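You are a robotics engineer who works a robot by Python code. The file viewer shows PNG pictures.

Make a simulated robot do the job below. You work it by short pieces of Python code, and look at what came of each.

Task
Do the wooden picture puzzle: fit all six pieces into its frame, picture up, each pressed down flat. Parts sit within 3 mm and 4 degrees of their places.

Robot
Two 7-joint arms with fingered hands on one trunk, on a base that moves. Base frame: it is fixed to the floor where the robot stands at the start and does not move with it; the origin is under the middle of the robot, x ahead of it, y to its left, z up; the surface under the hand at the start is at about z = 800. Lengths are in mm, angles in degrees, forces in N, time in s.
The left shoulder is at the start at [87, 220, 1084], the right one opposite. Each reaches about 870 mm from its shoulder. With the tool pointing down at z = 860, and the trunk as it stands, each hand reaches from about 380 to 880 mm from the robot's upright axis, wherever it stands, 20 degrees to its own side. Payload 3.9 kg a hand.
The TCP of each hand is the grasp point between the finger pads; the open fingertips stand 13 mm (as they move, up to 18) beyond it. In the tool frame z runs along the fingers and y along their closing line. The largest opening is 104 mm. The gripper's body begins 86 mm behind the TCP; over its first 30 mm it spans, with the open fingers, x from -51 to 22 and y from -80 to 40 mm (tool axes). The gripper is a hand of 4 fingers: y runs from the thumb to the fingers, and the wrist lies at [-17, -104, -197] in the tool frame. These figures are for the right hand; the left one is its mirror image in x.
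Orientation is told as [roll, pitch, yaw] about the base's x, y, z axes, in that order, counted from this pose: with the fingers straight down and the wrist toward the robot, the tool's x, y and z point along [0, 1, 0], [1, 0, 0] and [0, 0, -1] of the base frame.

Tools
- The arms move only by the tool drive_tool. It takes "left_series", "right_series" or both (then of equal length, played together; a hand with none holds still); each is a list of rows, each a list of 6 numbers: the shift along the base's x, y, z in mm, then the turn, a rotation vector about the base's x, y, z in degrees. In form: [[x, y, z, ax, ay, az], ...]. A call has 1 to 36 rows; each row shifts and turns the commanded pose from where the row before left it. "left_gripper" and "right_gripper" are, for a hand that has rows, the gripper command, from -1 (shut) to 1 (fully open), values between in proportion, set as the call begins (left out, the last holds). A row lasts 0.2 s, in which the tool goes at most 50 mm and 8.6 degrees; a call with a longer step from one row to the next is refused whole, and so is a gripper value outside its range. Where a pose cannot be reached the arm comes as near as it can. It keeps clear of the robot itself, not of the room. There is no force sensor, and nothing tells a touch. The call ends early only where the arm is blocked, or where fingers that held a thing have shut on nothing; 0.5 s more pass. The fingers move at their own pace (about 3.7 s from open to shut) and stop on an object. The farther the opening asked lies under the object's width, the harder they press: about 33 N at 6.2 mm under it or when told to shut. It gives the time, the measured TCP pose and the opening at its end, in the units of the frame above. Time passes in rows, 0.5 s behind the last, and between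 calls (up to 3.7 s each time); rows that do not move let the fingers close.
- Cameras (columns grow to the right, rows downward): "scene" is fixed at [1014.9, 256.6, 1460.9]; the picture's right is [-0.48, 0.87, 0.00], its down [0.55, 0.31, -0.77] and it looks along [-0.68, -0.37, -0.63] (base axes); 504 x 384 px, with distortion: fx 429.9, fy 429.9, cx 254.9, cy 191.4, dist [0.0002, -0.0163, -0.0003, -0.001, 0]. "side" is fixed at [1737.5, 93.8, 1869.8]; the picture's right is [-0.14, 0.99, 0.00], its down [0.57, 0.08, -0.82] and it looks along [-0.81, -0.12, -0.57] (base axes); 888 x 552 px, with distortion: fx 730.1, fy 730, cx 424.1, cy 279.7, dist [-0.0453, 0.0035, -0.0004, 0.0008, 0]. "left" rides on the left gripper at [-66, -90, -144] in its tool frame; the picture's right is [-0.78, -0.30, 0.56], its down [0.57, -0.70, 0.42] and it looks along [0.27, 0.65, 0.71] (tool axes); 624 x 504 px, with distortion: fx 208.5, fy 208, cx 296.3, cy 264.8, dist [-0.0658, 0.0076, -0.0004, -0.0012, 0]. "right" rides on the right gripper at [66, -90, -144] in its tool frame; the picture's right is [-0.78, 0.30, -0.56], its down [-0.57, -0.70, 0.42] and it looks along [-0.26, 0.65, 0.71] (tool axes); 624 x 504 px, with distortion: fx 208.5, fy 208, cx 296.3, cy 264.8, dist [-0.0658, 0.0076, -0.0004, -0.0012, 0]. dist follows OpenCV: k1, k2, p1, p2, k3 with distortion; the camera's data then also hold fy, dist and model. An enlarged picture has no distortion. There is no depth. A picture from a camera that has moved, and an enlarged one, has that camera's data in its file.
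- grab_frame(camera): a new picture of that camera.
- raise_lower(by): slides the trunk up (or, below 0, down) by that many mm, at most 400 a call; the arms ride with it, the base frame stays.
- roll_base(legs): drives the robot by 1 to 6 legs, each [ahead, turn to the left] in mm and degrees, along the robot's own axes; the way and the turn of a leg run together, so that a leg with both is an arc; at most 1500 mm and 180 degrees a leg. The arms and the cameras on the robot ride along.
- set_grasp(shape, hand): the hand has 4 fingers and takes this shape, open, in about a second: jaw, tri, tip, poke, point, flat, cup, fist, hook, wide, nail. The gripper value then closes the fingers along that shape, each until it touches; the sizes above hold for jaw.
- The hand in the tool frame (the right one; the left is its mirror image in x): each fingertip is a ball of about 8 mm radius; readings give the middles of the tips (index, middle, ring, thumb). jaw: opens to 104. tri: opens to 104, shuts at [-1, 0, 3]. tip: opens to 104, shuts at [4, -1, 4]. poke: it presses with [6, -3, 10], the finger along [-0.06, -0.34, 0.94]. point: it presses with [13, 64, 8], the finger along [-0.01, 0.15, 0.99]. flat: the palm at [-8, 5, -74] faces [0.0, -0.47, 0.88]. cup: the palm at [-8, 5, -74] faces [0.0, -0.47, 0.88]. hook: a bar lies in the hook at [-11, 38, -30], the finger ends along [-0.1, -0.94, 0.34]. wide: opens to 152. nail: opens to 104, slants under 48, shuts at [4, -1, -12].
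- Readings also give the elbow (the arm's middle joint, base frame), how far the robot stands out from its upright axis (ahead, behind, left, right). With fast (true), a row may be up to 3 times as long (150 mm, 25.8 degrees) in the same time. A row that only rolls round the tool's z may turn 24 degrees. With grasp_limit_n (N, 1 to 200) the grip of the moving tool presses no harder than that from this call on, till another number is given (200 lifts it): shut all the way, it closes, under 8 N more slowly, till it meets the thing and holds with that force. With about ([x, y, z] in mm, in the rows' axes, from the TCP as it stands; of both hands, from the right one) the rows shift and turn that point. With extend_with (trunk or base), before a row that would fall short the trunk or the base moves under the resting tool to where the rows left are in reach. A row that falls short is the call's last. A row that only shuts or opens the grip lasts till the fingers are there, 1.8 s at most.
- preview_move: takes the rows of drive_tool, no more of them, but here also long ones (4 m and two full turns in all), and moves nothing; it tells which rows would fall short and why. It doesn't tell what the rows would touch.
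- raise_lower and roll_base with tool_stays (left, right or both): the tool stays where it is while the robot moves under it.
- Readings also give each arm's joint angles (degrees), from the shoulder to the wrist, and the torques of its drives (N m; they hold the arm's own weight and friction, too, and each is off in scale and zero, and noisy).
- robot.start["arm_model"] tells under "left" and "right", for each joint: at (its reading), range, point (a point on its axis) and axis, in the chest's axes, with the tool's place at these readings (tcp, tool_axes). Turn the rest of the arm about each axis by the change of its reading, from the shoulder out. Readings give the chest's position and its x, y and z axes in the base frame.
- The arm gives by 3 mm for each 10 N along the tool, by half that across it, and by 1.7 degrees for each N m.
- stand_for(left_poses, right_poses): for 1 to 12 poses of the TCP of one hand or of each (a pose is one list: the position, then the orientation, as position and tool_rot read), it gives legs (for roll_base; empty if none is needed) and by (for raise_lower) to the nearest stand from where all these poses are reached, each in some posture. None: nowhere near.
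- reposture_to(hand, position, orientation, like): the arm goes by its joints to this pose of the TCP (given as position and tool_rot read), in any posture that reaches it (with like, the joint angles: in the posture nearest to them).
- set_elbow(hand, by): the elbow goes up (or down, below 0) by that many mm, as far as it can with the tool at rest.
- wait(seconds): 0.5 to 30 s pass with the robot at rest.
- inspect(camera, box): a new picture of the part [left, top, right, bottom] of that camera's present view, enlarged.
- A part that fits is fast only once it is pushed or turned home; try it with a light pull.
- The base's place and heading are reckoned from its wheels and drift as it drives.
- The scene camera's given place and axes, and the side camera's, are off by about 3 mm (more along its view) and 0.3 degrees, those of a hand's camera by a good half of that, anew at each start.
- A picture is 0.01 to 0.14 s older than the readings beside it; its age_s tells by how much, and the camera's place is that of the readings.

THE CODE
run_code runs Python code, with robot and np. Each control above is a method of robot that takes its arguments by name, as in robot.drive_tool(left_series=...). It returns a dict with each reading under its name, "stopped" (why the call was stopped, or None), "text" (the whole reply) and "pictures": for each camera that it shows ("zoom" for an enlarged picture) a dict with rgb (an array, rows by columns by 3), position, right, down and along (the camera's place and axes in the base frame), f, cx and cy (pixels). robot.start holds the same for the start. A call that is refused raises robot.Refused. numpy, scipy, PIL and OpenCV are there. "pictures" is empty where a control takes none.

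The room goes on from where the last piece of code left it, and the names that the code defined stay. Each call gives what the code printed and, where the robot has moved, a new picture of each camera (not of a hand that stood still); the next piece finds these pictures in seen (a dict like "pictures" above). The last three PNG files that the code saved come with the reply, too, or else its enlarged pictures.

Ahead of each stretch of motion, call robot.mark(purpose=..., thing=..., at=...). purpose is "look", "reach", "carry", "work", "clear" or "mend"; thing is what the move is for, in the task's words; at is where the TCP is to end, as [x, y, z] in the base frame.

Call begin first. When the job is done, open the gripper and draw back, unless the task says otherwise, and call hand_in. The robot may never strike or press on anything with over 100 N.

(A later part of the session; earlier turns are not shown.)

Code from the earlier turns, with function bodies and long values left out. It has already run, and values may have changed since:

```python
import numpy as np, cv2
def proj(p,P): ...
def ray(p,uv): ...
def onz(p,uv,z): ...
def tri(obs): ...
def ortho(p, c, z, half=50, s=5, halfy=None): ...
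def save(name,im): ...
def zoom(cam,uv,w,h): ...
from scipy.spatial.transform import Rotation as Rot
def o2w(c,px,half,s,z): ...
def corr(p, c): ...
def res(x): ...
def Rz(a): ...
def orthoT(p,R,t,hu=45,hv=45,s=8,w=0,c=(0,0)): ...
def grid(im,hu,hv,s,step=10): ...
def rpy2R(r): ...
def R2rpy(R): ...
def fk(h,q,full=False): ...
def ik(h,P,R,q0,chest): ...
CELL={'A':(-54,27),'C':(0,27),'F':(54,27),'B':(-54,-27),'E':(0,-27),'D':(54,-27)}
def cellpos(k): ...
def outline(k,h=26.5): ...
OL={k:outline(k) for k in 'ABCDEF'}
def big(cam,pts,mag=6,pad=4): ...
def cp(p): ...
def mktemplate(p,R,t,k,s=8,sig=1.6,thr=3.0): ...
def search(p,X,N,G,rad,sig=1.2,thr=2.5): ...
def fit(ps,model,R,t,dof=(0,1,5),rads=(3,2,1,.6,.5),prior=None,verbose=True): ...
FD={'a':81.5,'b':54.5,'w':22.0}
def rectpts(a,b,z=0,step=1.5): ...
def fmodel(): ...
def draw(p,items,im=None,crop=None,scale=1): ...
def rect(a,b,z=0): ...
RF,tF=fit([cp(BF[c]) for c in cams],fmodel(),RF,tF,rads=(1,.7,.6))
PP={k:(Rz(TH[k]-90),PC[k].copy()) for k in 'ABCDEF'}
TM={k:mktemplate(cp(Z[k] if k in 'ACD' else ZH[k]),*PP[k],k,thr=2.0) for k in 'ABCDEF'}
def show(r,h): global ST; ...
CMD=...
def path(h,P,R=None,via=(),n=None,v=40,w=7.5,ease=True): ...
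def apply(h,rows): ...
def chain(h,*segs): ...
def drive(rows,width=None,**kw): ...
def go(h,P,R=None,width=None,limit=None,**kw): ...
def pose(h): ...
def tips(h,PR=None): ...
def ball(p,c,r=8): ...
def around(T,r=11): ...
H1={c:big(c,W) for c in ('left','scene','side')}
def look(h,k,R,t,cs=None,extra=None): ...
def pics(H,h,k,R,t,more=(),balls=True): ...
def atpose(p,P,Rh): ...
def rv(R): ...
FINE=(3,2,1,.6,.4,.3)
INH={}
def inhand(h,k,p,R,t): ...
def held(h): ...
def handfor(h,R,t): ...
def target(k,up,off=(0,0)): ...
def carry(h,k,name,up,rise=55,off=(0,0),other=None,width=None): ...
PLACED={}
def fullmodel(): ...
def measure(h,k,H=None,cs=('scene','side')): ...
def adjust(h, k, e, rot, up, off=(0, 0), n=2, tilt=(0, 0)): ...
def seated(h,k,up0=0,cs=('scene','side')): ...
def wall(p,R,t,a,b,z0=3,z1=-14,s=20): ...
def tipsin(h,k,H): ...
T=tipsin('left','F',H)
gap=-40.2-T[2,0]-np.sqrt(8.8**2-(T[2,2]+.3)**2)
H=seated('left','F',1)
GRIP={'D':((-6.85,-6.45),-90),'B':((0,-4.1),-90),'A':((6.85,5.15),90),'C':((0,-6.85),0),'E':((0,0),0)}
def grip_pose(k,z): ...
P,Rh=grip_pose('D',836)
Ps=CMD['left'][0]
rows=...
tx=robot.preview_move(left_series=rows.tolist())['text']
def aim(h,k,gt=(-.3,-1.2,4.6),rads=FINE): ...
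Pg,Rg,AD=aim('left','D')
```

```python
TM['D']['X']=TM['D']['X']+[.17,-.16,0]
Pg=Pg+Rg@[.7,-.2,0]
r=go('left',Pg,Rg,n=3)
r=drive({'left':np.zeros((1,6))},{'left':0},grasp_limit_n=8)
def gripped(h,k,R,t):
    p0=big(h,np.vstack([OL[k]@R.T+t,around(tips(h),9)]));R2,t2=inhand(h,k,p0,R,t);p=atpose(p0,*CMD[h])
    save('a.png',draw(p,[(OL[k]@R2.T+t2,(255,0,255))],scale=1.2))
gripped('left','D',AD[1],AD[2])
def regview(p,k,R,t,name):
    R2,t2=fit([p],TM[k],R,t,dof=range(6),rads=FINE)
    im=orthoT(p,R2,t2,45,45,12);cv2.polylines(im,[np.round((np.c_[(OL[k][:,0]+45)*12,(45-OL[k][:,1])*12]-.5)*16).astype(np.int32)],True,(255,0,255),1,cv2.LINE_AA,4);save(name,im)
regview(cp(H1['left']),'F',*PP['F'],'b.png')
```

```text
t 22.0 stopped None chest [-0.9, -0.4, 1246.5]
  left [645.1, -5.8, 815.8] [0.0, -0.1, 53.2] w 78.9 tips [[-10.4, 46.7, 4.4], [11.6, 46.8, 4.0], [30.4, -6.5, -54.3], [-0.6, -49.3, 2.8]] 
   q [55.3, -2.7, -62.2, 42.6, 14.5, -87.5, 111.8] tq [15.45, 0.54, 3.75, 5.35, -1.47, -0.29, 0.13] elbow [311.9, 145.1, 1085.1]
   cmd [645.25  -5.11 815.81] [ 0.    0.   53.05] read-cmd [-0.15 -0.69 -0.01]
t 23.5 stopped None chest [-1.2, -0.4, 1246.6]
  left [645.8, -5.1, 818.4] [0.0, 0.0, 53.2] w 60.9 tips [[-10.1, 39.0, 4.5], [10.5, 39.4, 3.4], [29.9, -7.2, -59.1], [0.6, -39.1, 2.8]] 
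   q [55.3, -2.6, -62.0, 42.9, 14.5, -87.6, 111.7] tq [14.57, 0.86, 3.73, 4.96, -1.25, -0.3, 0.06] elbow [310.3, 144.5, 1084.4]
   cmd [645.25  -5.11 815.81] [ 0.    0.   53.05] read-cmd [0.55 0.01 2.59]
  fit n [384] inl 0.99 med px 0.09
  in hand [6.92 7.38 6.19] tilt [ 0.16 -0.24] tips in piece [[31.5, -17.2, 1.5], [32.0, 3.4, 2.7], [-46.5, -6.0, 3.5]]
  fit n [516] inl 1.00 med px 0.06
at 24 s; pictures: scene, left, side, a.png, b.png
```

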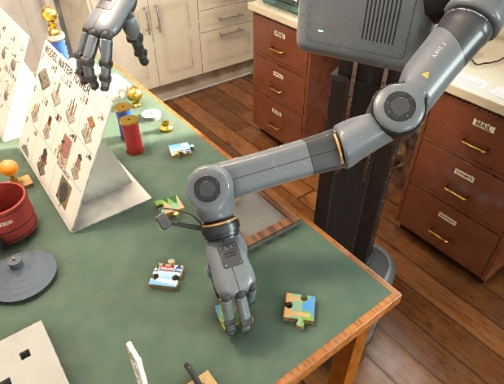

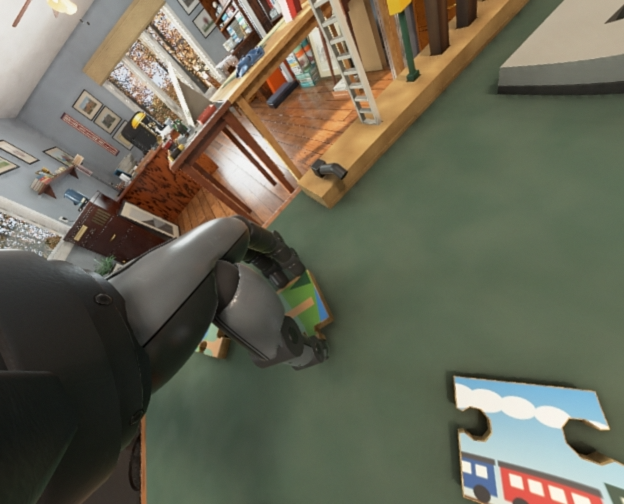

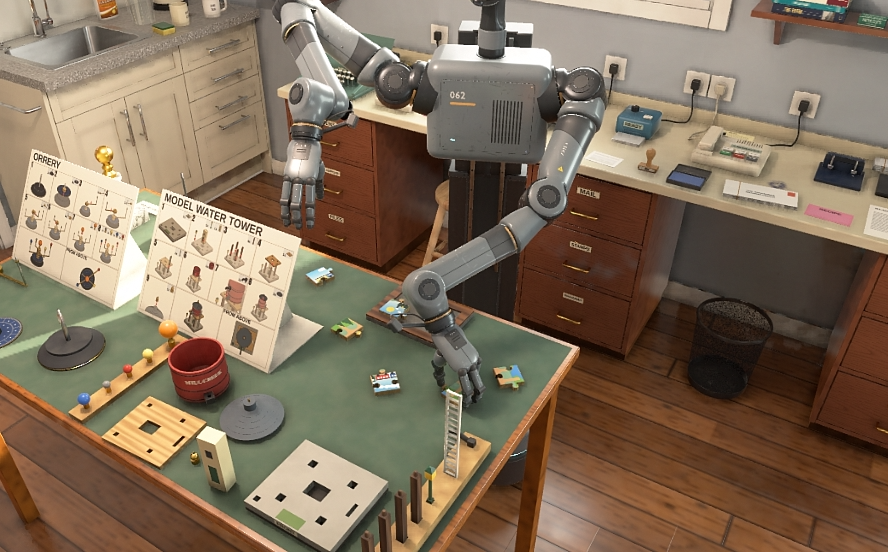

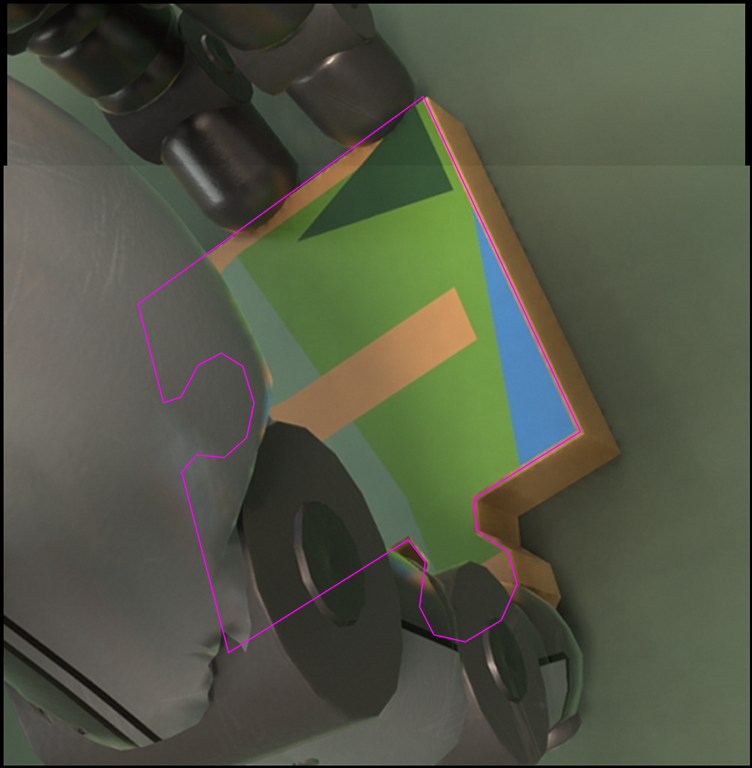

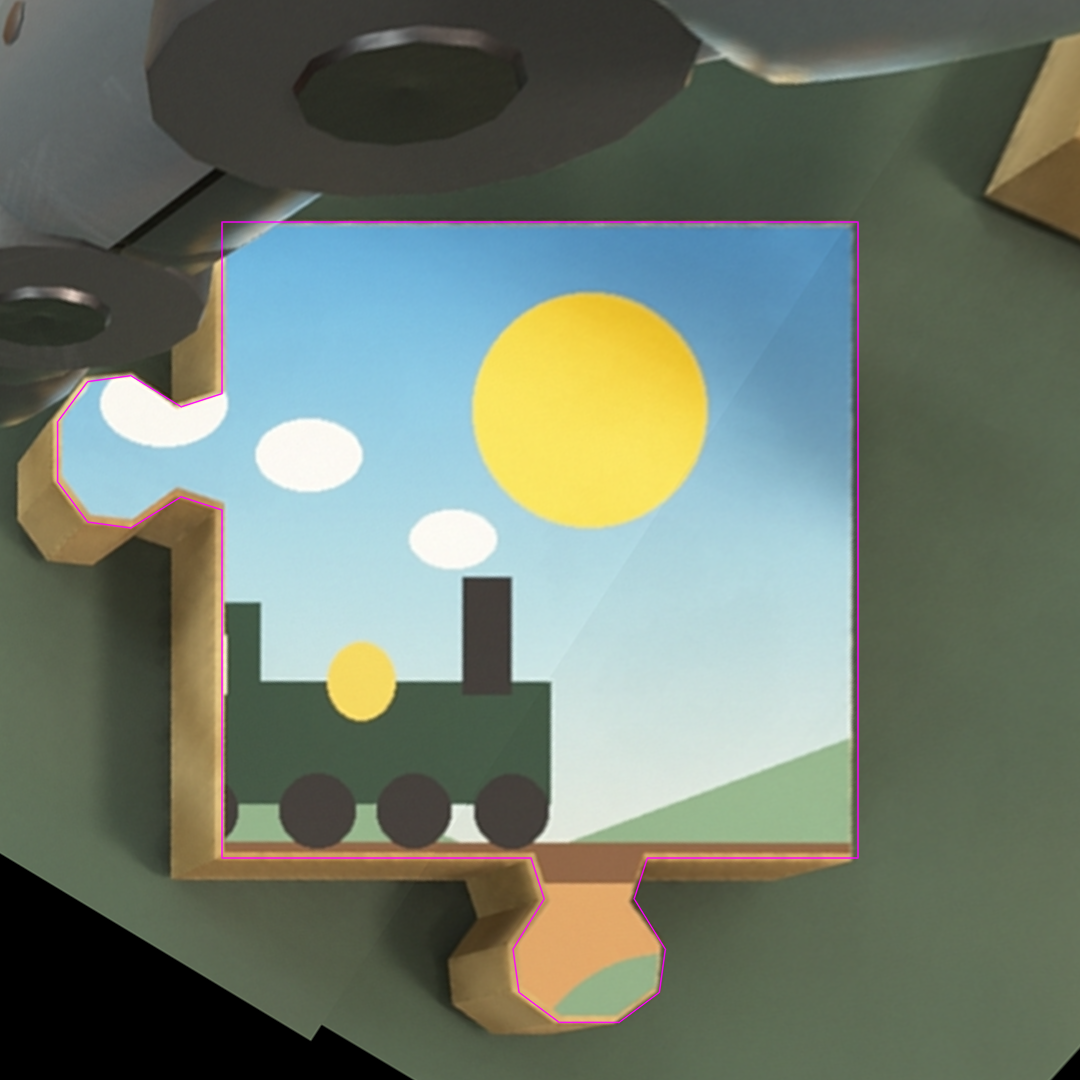

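```python
TM['F']['X']=TM['F']['X']+[.15,-.05,0]
robot.mark(purpose='carry',thing='puzzle piece with one tree',at=handfor('left',*target('D',3))[0].round(1).tolist())
r=go('left',CMD['left'][0]+[0,0,8],n=2)
gripped('left','D',*held('left'))
```

```text
t 24.6 stopped stopped in row 2 (left hand): the held thing left the tool; the commanded pose is now the measured one chest [-1.0, -0.4, 1246.9]
  left [645.5, -5.4, 825.1] [0.0, 0.0, 53.2] w 40.4 tips [[-9.0, 27.8, 4.4], [11.0, 27.7, 2.4], [30.2, -4.3, -62.3], [-0.5, -23.3, 2.6]] 
   q [56.3, -0.3, -65.0, 46.3, 18.1, -89.1, 113.1] tq [15.2, 0.05, 4.12, 4.5, -1.42, -0.28, 0.1] elbow [317.2, 152.5, 1093.8]
   cmd [645.25  -5.11 823.81] [ 0.    0.   53.05] read-cmd [ 0.25 -0.29  1.29]
t: 24.6
left_position: [645.5, -5.4, 825.1]
left_tool_rot: [0.0, 0.0, 53.2]
left_grip_width: 40.4
left_shape: tri
left_fingertips: [[-9.0, 27.8, 4.4], [11.0, 27.7, 2.4], [30.2, -4.3, -62.3], [-0.5, -23.3, 2.6]]
left_joint angles: [56.3, -0.3, -65.0, 46.3, 18.1, -89.1, 113.1]
left_joint torques: [15.2, 0.05, 4.12, 4.5, -1.42, -0.28, 0.1]
left_elbow: [317.2, 152.5, 1093.8]
right_position: [478.1, -325.6, 1126.2]
right_tool_rot: [0.0, 0.0, 0.0]
right_grip_width: 103.5
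right_shape: jaw
right_fingertips: [[12.8, 58.7, 2.5], [-11.6, 60.1, 4.3], [-34.7, 59.5, 0.0], [0.2, -59.8, 0.9]]
right_joint angles: [31.9, 128.5, -32.9, 140.8, 85.3, -38.9, 53.3]
right_joint torques: [7.53, 8.53, 6.92, -4.37, -0.95, 0.47, 0.04]
right_elbow: [52.4, -460.7, 1418.0]
left joints allow a turn about the tool's z of: [140.0, -10.0]
trunk travel left (down, up): [-699.0, 241.0]
robot x, y, heading: [0.6, 0.1, 0.3]
stands out: [694.0, 235.0, 293.0, 539.0]
chest position: [-1.0, -0.4, 1246.9]
chest axes: [[1.0, 0.0, 0.0], [0.0, 1.0, 0.0002], [0.0, -0.0002, 1.0]]
stopped in row 2 (left hand): the held thing left the tool; the commanded pose is now the measured one
  fit n [107] inl 0.80 med px 0.13
  in hand [5.01 7.18 6.86] tilt [-2.45 11.29] tips in piece [[19.6, -14.3, 6.2], [20.6, 5.7, 4.3], [-30.9, -3.0, 3.6]]
at 25 s; pictures: scene, left, side, a.png
```

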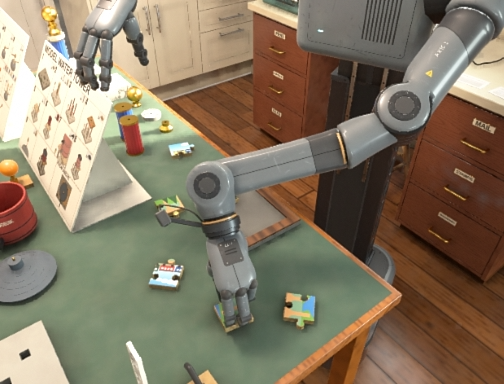

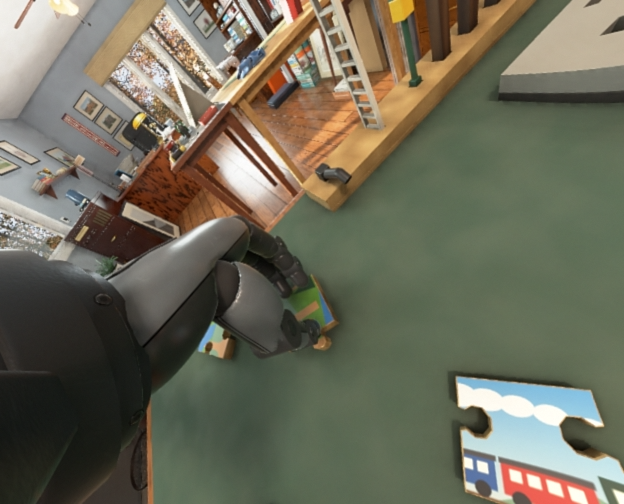

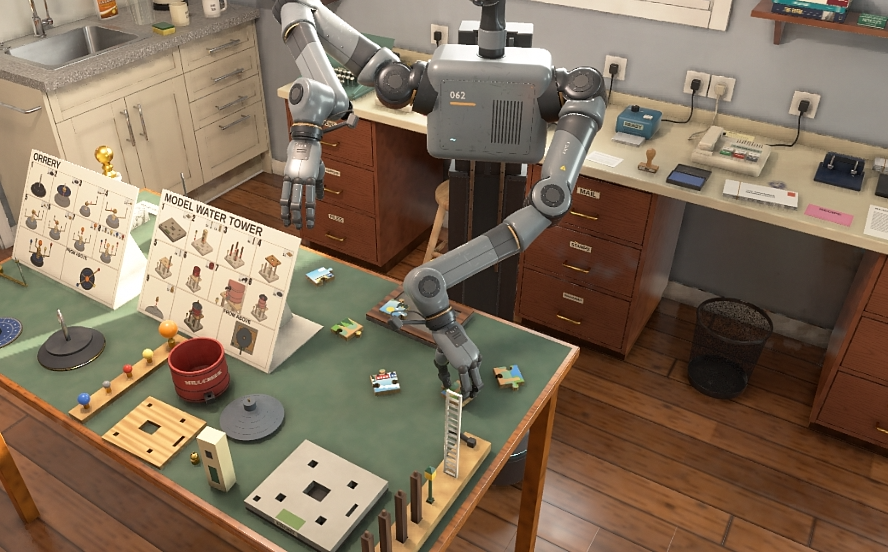

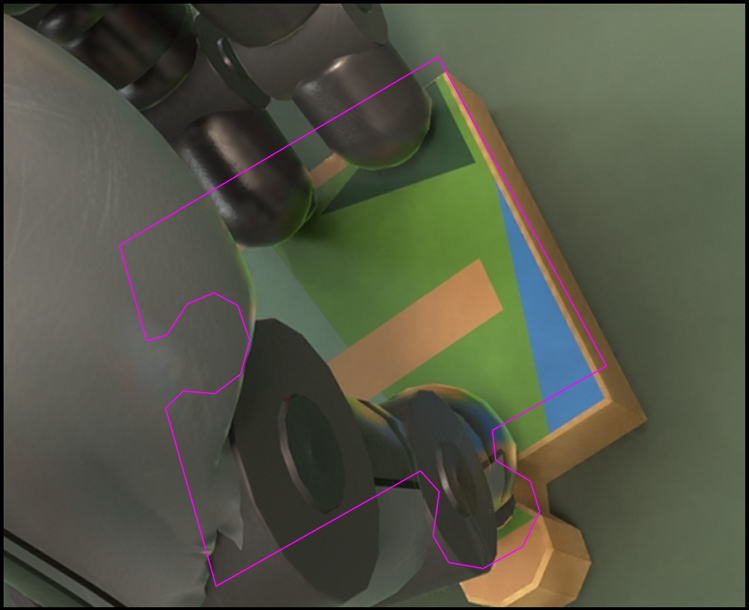

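```python
CMD['left']=[np.array([645.3,-5.3,824.7]),rpy2R([0,0,53.15])]
robot.mark(purpose='mend',thing='puzzle piece with one tree',at=[645.3,-5.3,813.5])
r=drive({'left':np.array([[0,0,2.5,0,0,0],[0,0,0,0,0,0.]])},{'left':77})
Pg,Rg,AD=aim('left','D',gt=(-.6,-.6,2.4))
```

```text
t 25.8 stopped None chest [-0.9, -0.4, 1246.9]
  left [645.6, -5.7, 825.7] [0.0, 0.0, 53.2] w 78.1 tips [[-11.1, 45.9, 4.1], [11.3, 46.2, 4.5], [29.9, -7.1, -54.1], [-0.3, -47.1, 2.6]] 
   q [56.3, -0.2, -64.8, 46.7, 18.0, -89.4, 113.0] tq [15.41, 0.25, 4.24, 4.79, -1.49, -0.22, 0.13] elbow [312.1, 152.8, 1091.4]
   cmd [645.3  -5.3 827.2] [ 0.    0.   53.15] read-cmd [ 0.3 -0.4 -1.5]
  fit n [397] inl 1.00 med px 0.08
seen off by [ 0.59 -0.    0.42] [-0.23 -0.03  1.38]
grip at [644.    -5.51 814.25] [ 0.    0.   54.58]
at 26 s; pictures: scene, left, side, a.png, b.png
```

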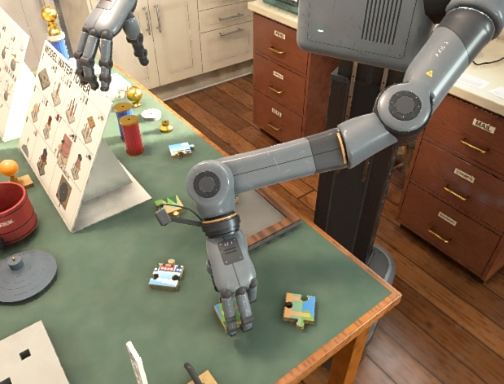

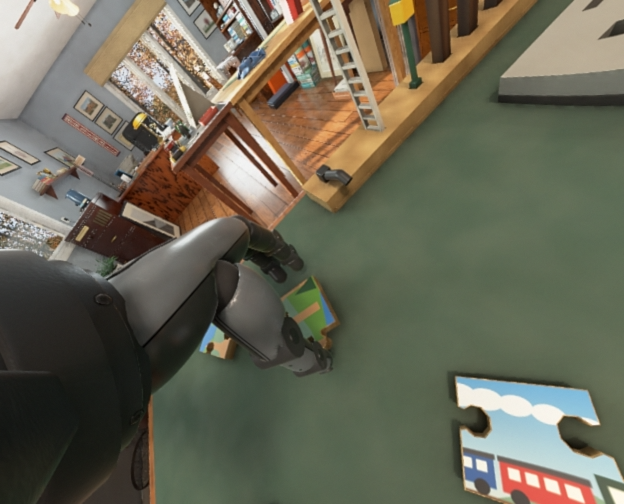

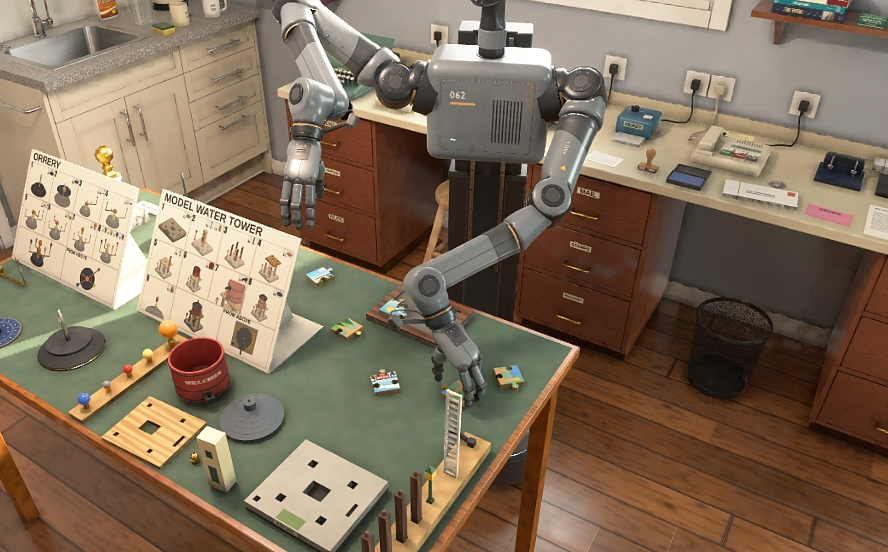

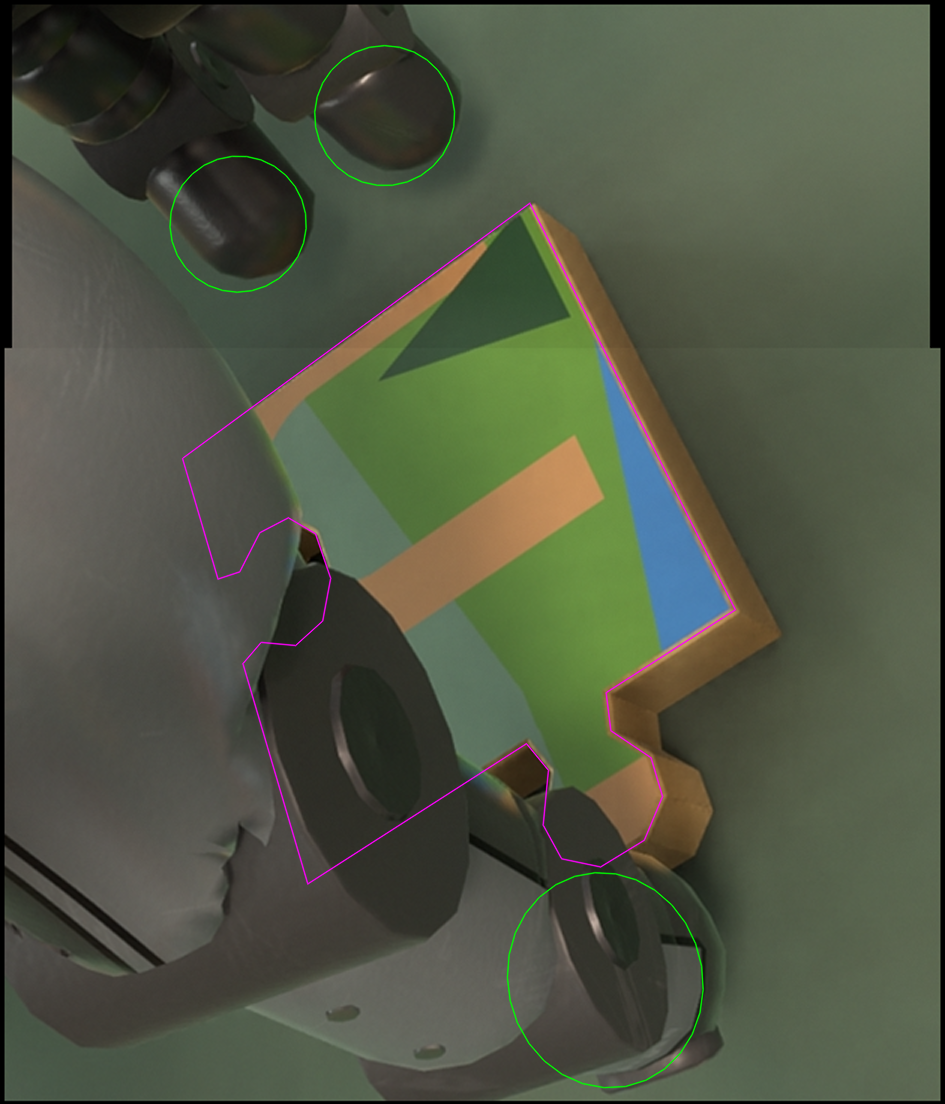

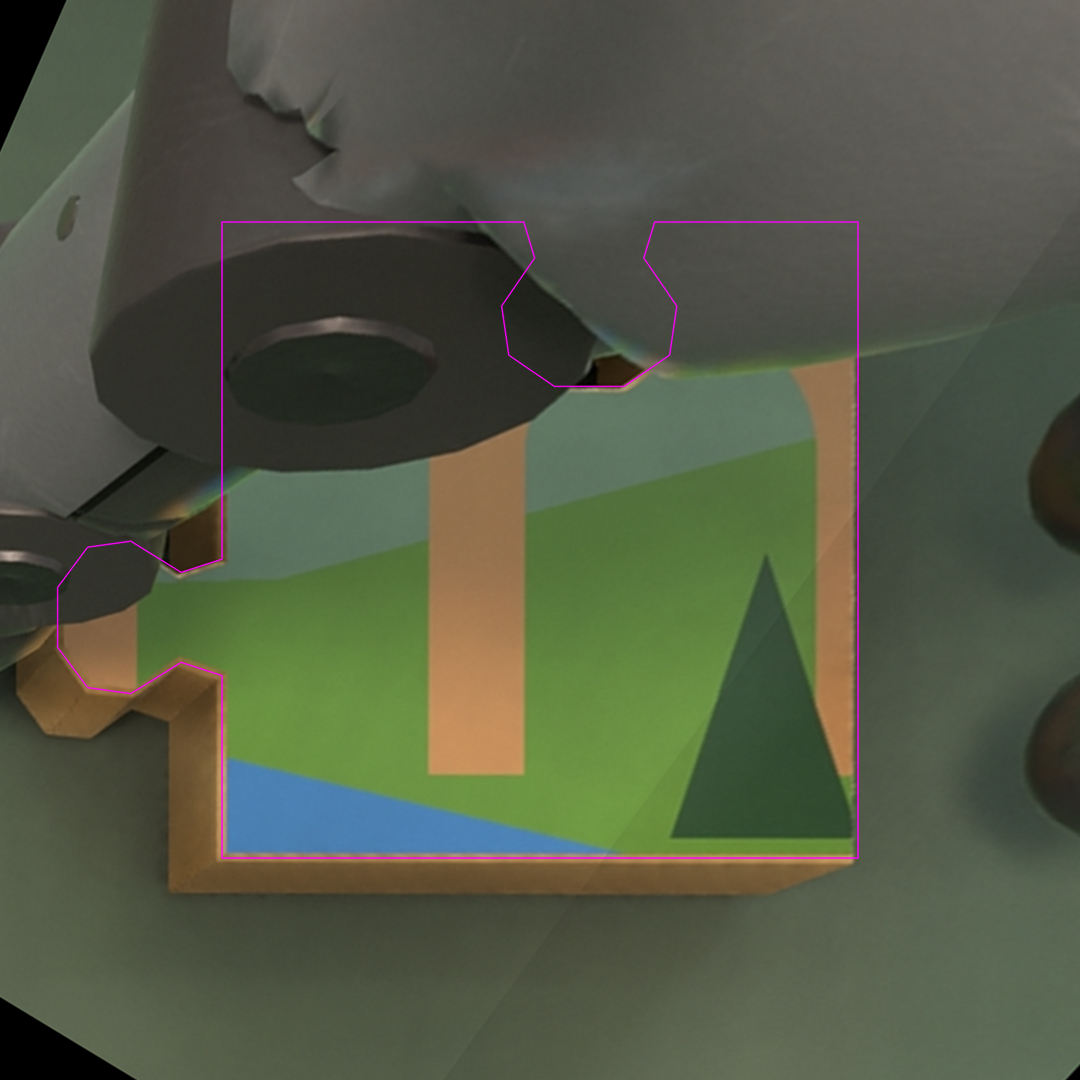

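```python
def descend(h,k,Pg,Rg,A,zmax=3.3,n=3):
    r=go(h,Pg,Rg,n=n);gripped(h,k,A[1],A[2])
    if INH[h][1][2]>zmax: print('too high');return
    r=drive({h:np.zeros((1,6))},{h:0},grasp_limit_n=8);gripped(h,k,*held(h))
descend('left','D',Pg-[0,0,.9],Rg,AD,n=2)
```

```text
t 26.7 stopped None chest [-1.0, -0.5, 1246.2]
  left [642.9, -4.9, 813.4] [0.1, -0.1, 54.8] w 78.5 tips [[-11.1, 45.9, 4.1], [11.3, 46.2, 4.5], [29.9, -7.1, -54.1], [0.1, -47.8, 3.2]] 
   q [57.2, -1.4, -67.5, 43.3, 20.5, -87.8, 115.4] tq [15.14, 0.05, 4.02, 4.5, -1.5, -0.34, 0.11] elbow [316.6, 147.3, 1091.9]
   cmd [644.    -5.51 813.35] [ 0.    0.   54.58] read-cmd [-1.1   0.61  0.05]
  fit n [389] inl 1.00 med px 0.10
  in hand [5.13 6.26 2.06] tilt [-0.35 -0.16] tips in piece [[39.7, -16.2, -1.8], [39.9, 6.2, -2.2], [-54.0, -5.1, -1.5]]
t 28.4 stopped None chest [-0.9, -0.4, 1246.2]
  left [642.9, -5.0, 813.0] [0.2, 0.0, 54.7] w 63.2 tips [[-9.9, 38.6, 4.1], [11.1, 39.6, 4.4], [29.7, -7.2, -59.5], [-0.5, -40.1, 2.3]] 
   q [57.2, -1.4, -67.5, 43.2, 20.6, -87.8, 115.3] tq [15.38, 0.89, 3.98, 4.34, -1.49, -0.29, 0.12] elbow [316.6, 147.3, 1091.9]
   cmd [644.    -5.51 813.35] [ 0.    0.   54.58] read-cmd [-1.1   0.51 -0.35]
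  fit n [390] inl 1.00 med px 0.09
  in hand [5.37 7.34 1.65] tilt [-0.06 -0.  ] tips in piece [[31.1, -15.6, -2.4], [32.3, 5.4, -2.7], [-47.5, -5.3, -0.7]]
at 28 s; pictures: scene, left, side, a.png
```

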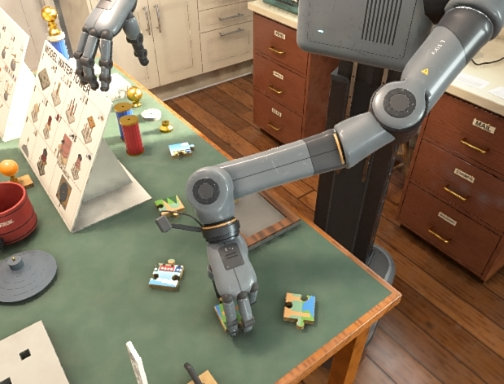

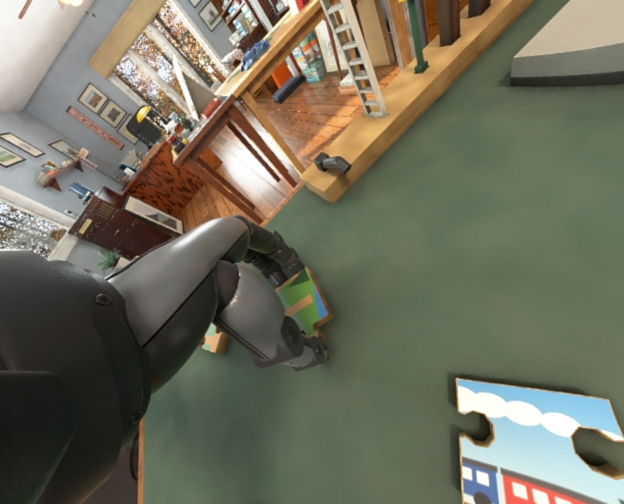

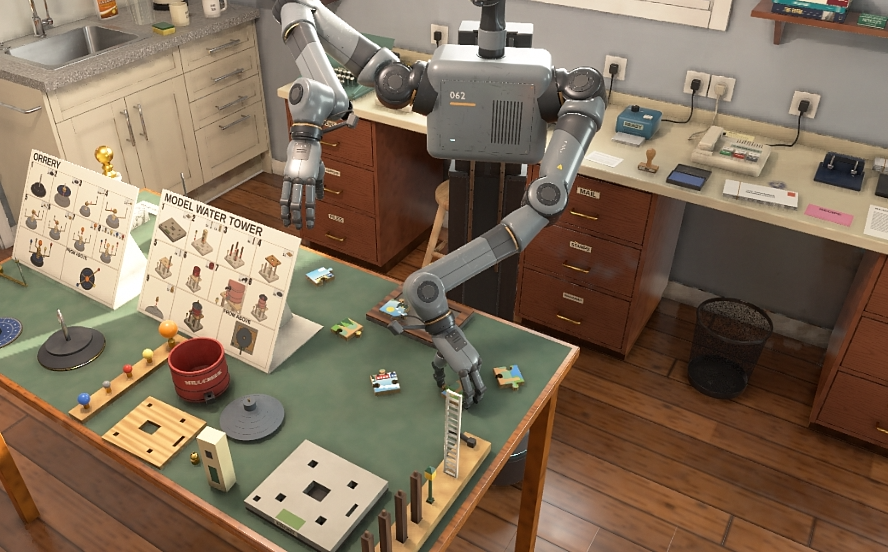

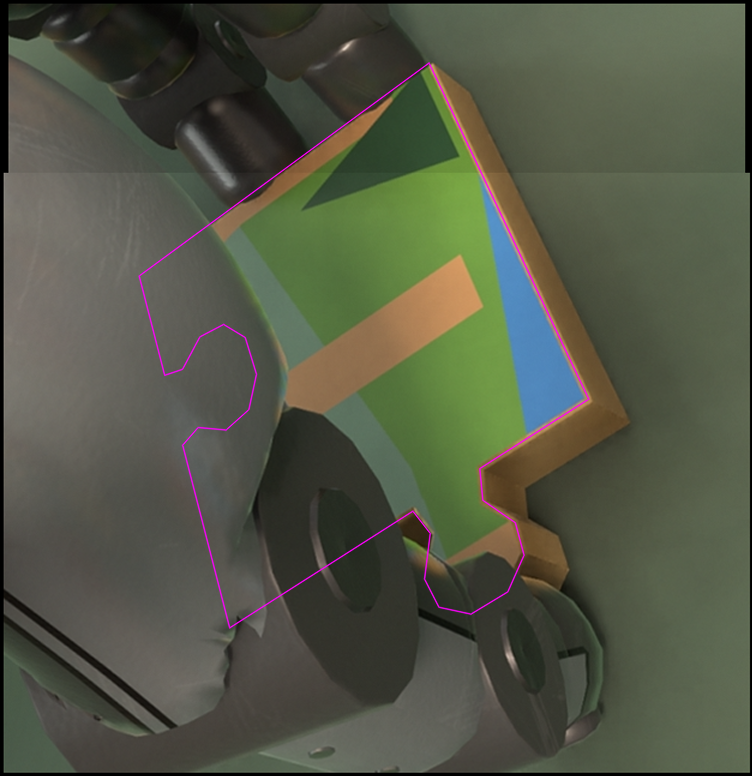

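```python
r=carry('left','D','puzzle piece with one tree',16.5,off=(1.6,-2.2))
if r and not r['stopped']: H,Rw,tw=measure('left','D')
```

```text
27 every row is in reach
left fingertips at the last pose, as now bent (base frame): [[315.0, -175.0, 837.0], [334.0, -184.0, 837.0], [371.0, -151.0, 901.0], [358.0, -108.0, 838.0]]
t 34.2 stopped None chest [-0.8, -0.2, 1246.6]
  left [340.2, -144.1, 843.1] [0.1, -0.1, -115.5] w 63.7 tips [[-9.9, 38.6, 4.1], [10.4, 38.1, 4.3], [30.0, -4.2, -64.5], [1.0, -40.4, 3.0]] 
   q [72.8, 27.0, -95.7, 107.4, 84.9, -35.2, -26.5] tq [11.86, 2.59, 9.03, 3.08, -0.75, 0.71, 0.15] elbow [366.2, 266.5, 1181.3]
   cmd [ 340.72 -145.04  840.4 ] [   0.     -0.06 -115.76] read-cmd [-0.52  0.94  2.7 ]
  fit n [387] inl 0.98 med px 0.07
  in hand [5.67 7.19 1.63] tilt [ 0.16 -0.04] tips in piece [[31.4, -15.6, -2.5], [30.9, 4.7, -2.7], [-47.6, -4.6, -1.3]]
  fit n [449] inl 0.94 med px 0.16
  frame seen off by [-1.85 -1.67 -0.85] [ 0.35  0.22 -0.2 ]
 hand cam: piece - cell (u,v,up) [-0.83 -0.89 17.41] rot [ 0.31 -0.39 -0.37]
  fit n [434] inl 0.96 med px 0.07
  scene [-0.71 -0.91 17.41] frame [0.17 0.18 0.  ]
  fit n [445] inl 0.99 med px 0.07
  side [-0.74 -0.67 17.41] frame [-0.05 -0.01  0.  ]
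at 34 s; pictures: scene, left, side, a.png, b.png
```

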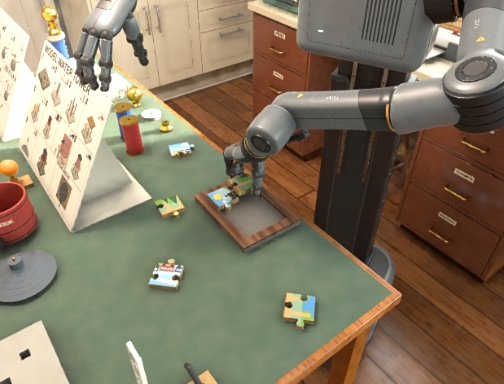

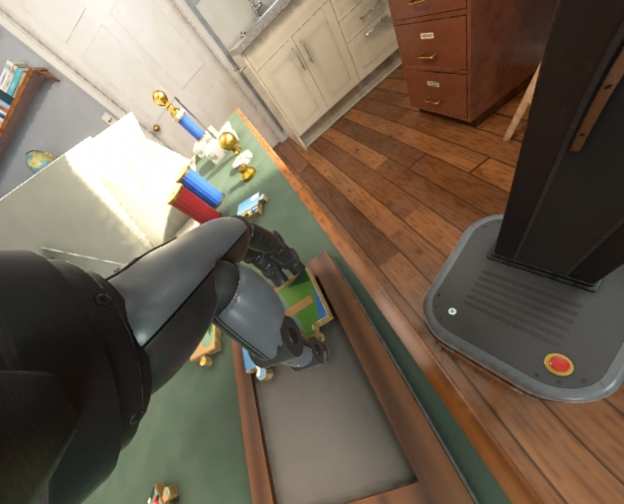

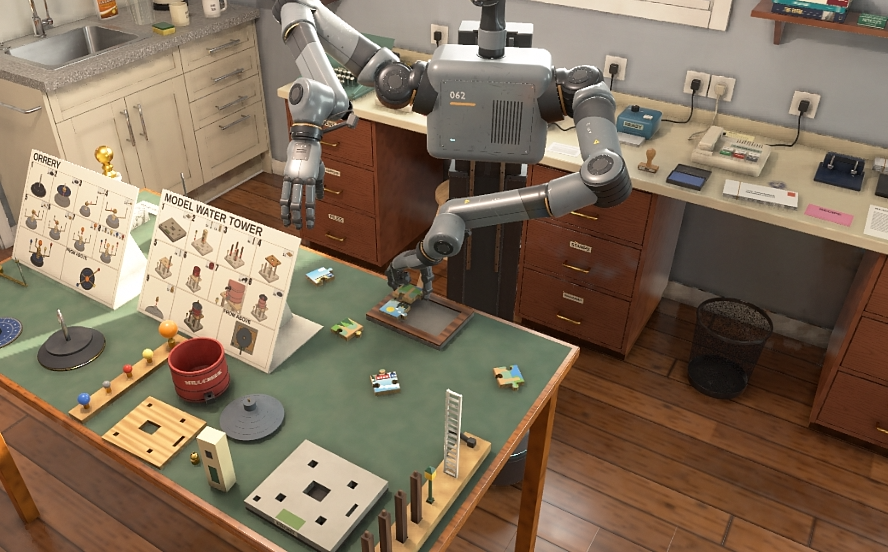

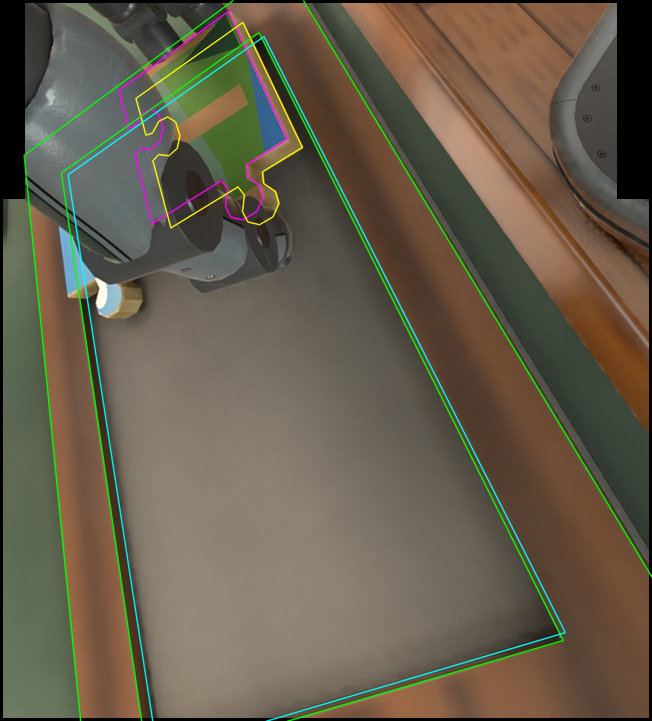

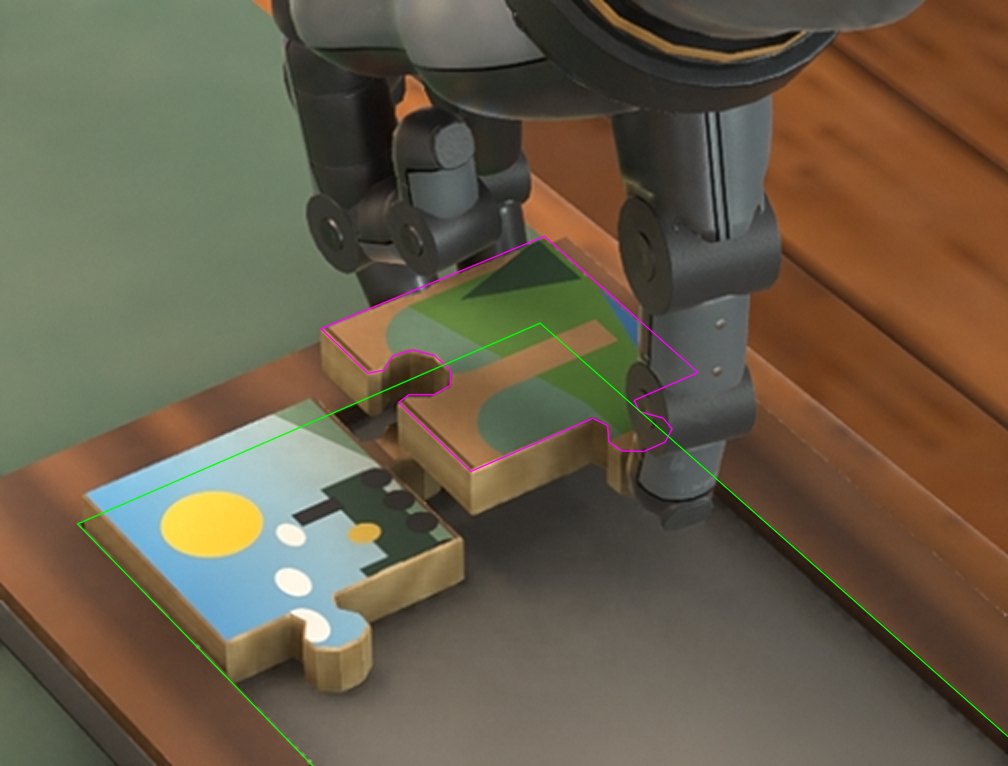

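```python
UP=1.1
def survey(H,ks,cs=('scene','side')):
    G={}
    for cc in cs:
        q=cp(H[cc]);G[cc]=(q,fit([q],fmodel(),RF,tF,dof=(0,1),rads=(.9,.7),verbose=False)[1])
    for k in ks:
        o=[]
        for cc in cs:
            q,tg=G[cc];Re,c=PLACED[k];c=np.r_[c[:2],6+UP]
            try:
                R3,t3=fit([q],TM[k],RF@Re,tg+RF@c,rads=(2,1.5,1,.6));o.append(np.r_[(RF.T@(t3-tg))[:2]-CELL[k],rv(RF.T@R3)[2]])
            except Exception as ex: print(k,cc,'not seen')
        print(k,np.array(o).round(2).tolist());o=np.mean(o,0);PLACED[k]=(Rz(o[2]),np.r_[o[:2]+CELL[k],6+UP])
def dense(P,st=.7):
    return np.vstack([np.linspace(a,b,int(np.linalg.norm(b-a)/st)+2)[:-1] for a,b in zip(P,np.roll(P,-1,0))])
def clear(k,x):
    P=(OL[k]@Rz(x[2]).T)[:,:2]+CELL[k]+np.array(x[:2]);d={'wall':min(FD['a']-abs(P[:,0]).max(),FD['b']-abs(P[:,1]).max())}
    for j,(Re,c) in PLACED.items():
        if j==k or np.linalg.norm(np.subtract(CELL[j],CELL[k]))>60: continue
        Q=(OL[j]@Re.T+c)[:,:2]
        d[j]=min(min(-cv2.pointPolygonTest(Q.astype(np.float32),tuple(map(float,p)),True) for p in P),min(-cv2.pointPolygonTest(P.astype(np.float32),tuple(map(float,p)),True) for p in Q))
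    return d
def best(k):
    G=[(u,v,a) for u in np.arange(-1.2,1.21,.1) for v in np.arange(-1.2,1.21,.1) for a in np.arange(-1.2,1.21,.2)]
    sc=[min(clear(k,x).values())-.02*np.linalg.norm(x) for x in G];x=np.array(G[int(np.argmax(sc))]);print('best',x,clear(k,x));return x
survey(H,'F');xb=best('D')
r=adjust('left','D',np.array([-.77,-.85,17.4]),[.25,-.25,-.37-xb[2]],13.8,off=xb[:2],n=1)
H,Rw,tw=measure('left','D')
```

```text
fit n [494] inl 0.99 med px 0.10
  fit n [505] inl 0.99 med px 0.10
F [[0.84, -0.28, -0.51], [0.77, -0.16, -0.46]]
best [ 0.3  0.2 -0.4] {'wall': np.float64(0.5656423884110495), 'F': 0.5186497389806779}
t 34.7 stopped None chest [-0.8, -0.5, 1246.6]
  left [339.8, -144.4, 838.3] [-0.4, 0.2, -115.5] w 63.7 tips [[-9.9, 38.6, 4.1], [11.0, 38.4, 3.5], [30.0, -4.2, -64.5], [1.0, -40.4, 3.0]] 
   q [72.6, 26.3, -95.7, 106.5, 85.5, -35.6, -27.0] tq [12.04, 2.59, 8.81, 3.16, -0.69, 0.65, 0.17] elbow [367.0, 260.7, 1178.2]
   cmd [ 341.22 -146.46  836.86] [  -0.25    0.19 -115.8 ] read-cmd [-1.42  2.06  1.44]
  fit n [388] inl 0.98 med px 0.07
  in hand [5.62 7.16 1.55] tilt [-0.12 -0.36] tips in piece [[31.4, -15.6, -2.6], [31.2, 5.3, -2.0], [-47.6, -4.5, -1.4]]
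  fit n [448] inl 0.90 med px 0.18
  frame seen off by [-1.51 -2.29 -1.03] [ 0.2   0.02 -0.24]
 hand cam: piece - cell (u,v,up) [-0.17 -0.3  14.14] rot [-0.26 -0.05 -0.33]
  fit n [435] inl 0.96 med px 0.08
  scene [-0.19 -0.24 14.14] frame [0.09 0.16 0.  ]
  fit n [446] inl 0.98 med px 0.08
  side [-0.22  0.03 14.14] frame [-0.05 -0.04  0.  ]
at 35 s; pictures: scene, left, side, a.png, b.png
```

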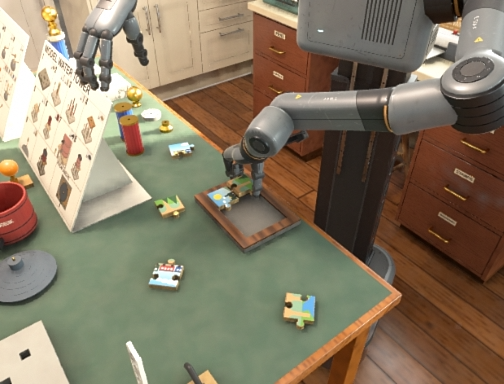

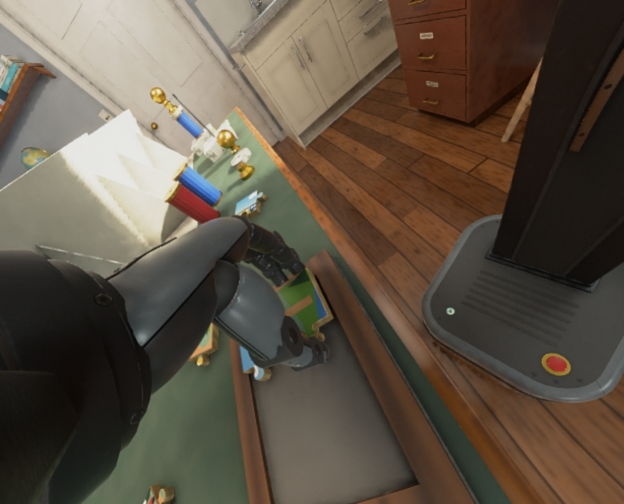

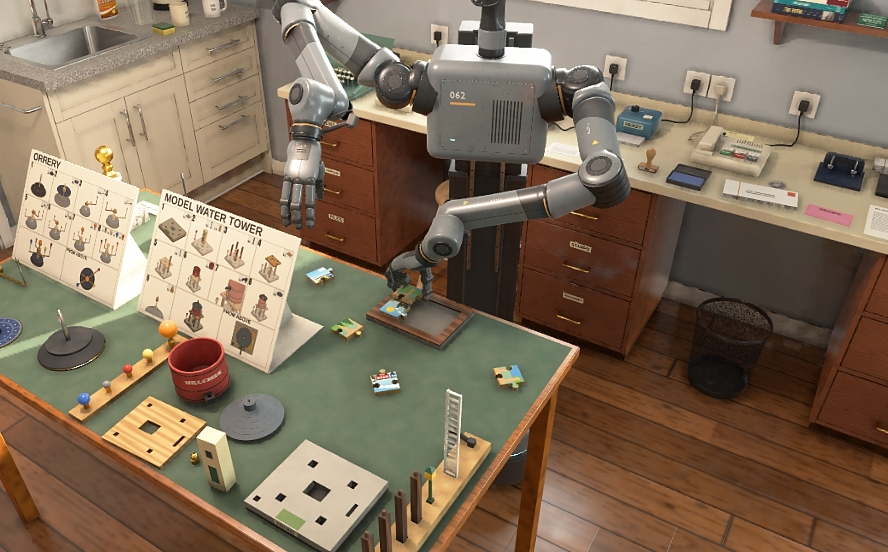

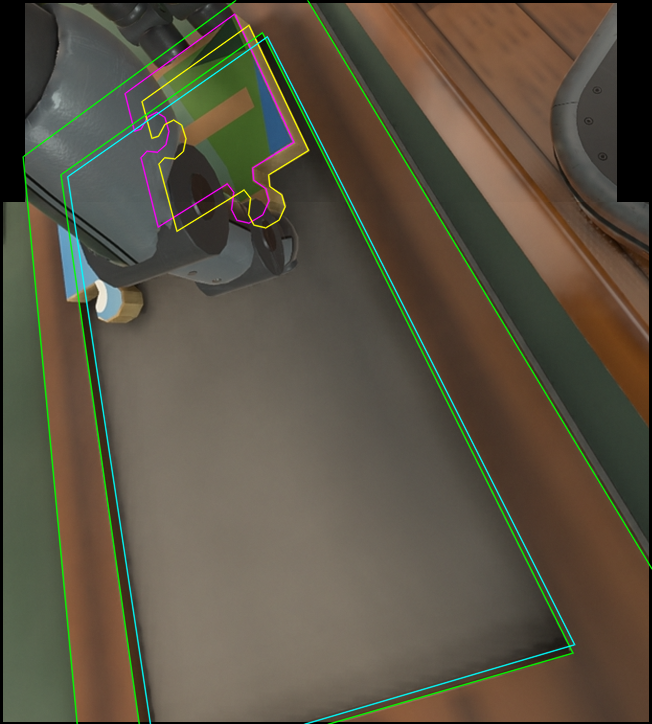

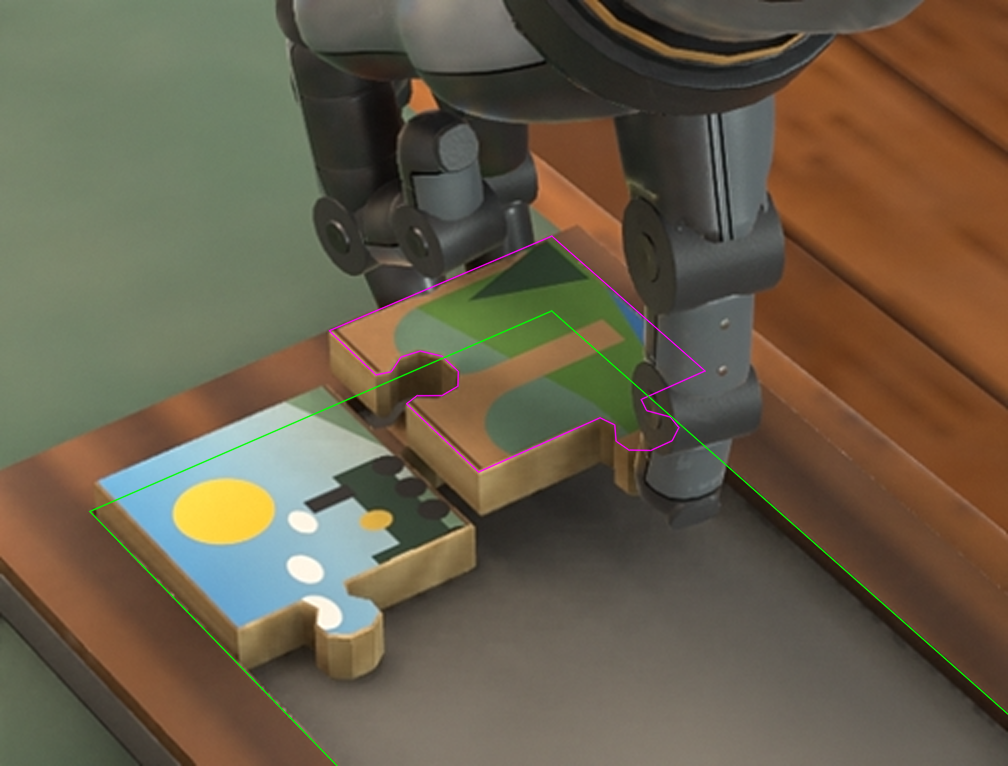

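```python
def lower(h,k,e,rot,up,off,n=2,tilt=(0,0)):
    # lateral correction in the first row, then straight down
    R,t=held(h);dR=RF@Rot.from_rotvec(np.r_[tilt,0]-np.array(rot),degrees=True).as_matrix()@RF.T
    P,Rh=handfor(h,dR@R,t+RF@(np.r_[off,up]-e));P1=P.copy();P1[2]=CMD[h][0][2]-min(1.5,e[2]-up)
    return drive({h:chain(h,dict(P=P1,R=Rh,n=1),dict(P=P,n=n,ease=False))})
r=lower('left','D',np.array([-.2,-.2,14.1]),[0,0,0],7.0,(.3,.1),n=2)
H,Rw,tw=measure('left','D');survey(H,'F')
```

```text
t 35.6 stopped None chest [0.0, 0.3, 1246.0]
  left [341.9, -146.7, 830.4] [-0.4, 0.2, -115.4] w 63.4 tips [[-9.9, 38.6, 4.1], [10.7, 38.5, 3.5], [30.0, -4.2, -64.5], [-0.6, -41.2, 3.0]] 
   q [72.6, 25.3, -96.7, 105.0, 85.9, -34.5, -27.7] tq [11.23, 2.9, 8.31, 2.89, -0.62, 0.63, 0.07] elbow [366.1, 257.8, 1179.9]
   cmd [ 341.28 -147.04  829.76] [  -0.25    0.19 -115.8 ] read-cmd [0.62 0.34 0.64]
  fit n [390] inl 0.99 med px 0.07
  in hand [5.19 6.91 1.77] tilt [-0.32 -1.21] tips in piece [[31.4, -15.6, -2.5], [31.7, 5.0, -1.6], [-48.2, -4.9, -1.4]]
  fit n [389] inl 0.89 med px 0.17
  frame seen off by [-1.    1.34 -0.56] [ 0.26  0.02 -0.26]
 hand cam: piece - cell (u,v,up) [3.59 0.68 6.41] rot [-1.08  0.08  0.64]
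  fit n [436] inl 0.97 med px 0.09
  scene [0.22 0.96 6.41] frame [0.17 0.16 0.  ]
  fit n [448] inl 0.98 med px 0.07
  side [0.26 1.25 6.41] frame [-0.08 -0.04  0.  ]
  fit n [511] inl 0.98 med px 0.09
  fit n [513] inl 0.98 med px 0.09
F [[0.81, -0.04, -0.03], [0.73, 0.07, -0.01]]
at 36 s; pictures: scene, left, side, a.png, b.png
```

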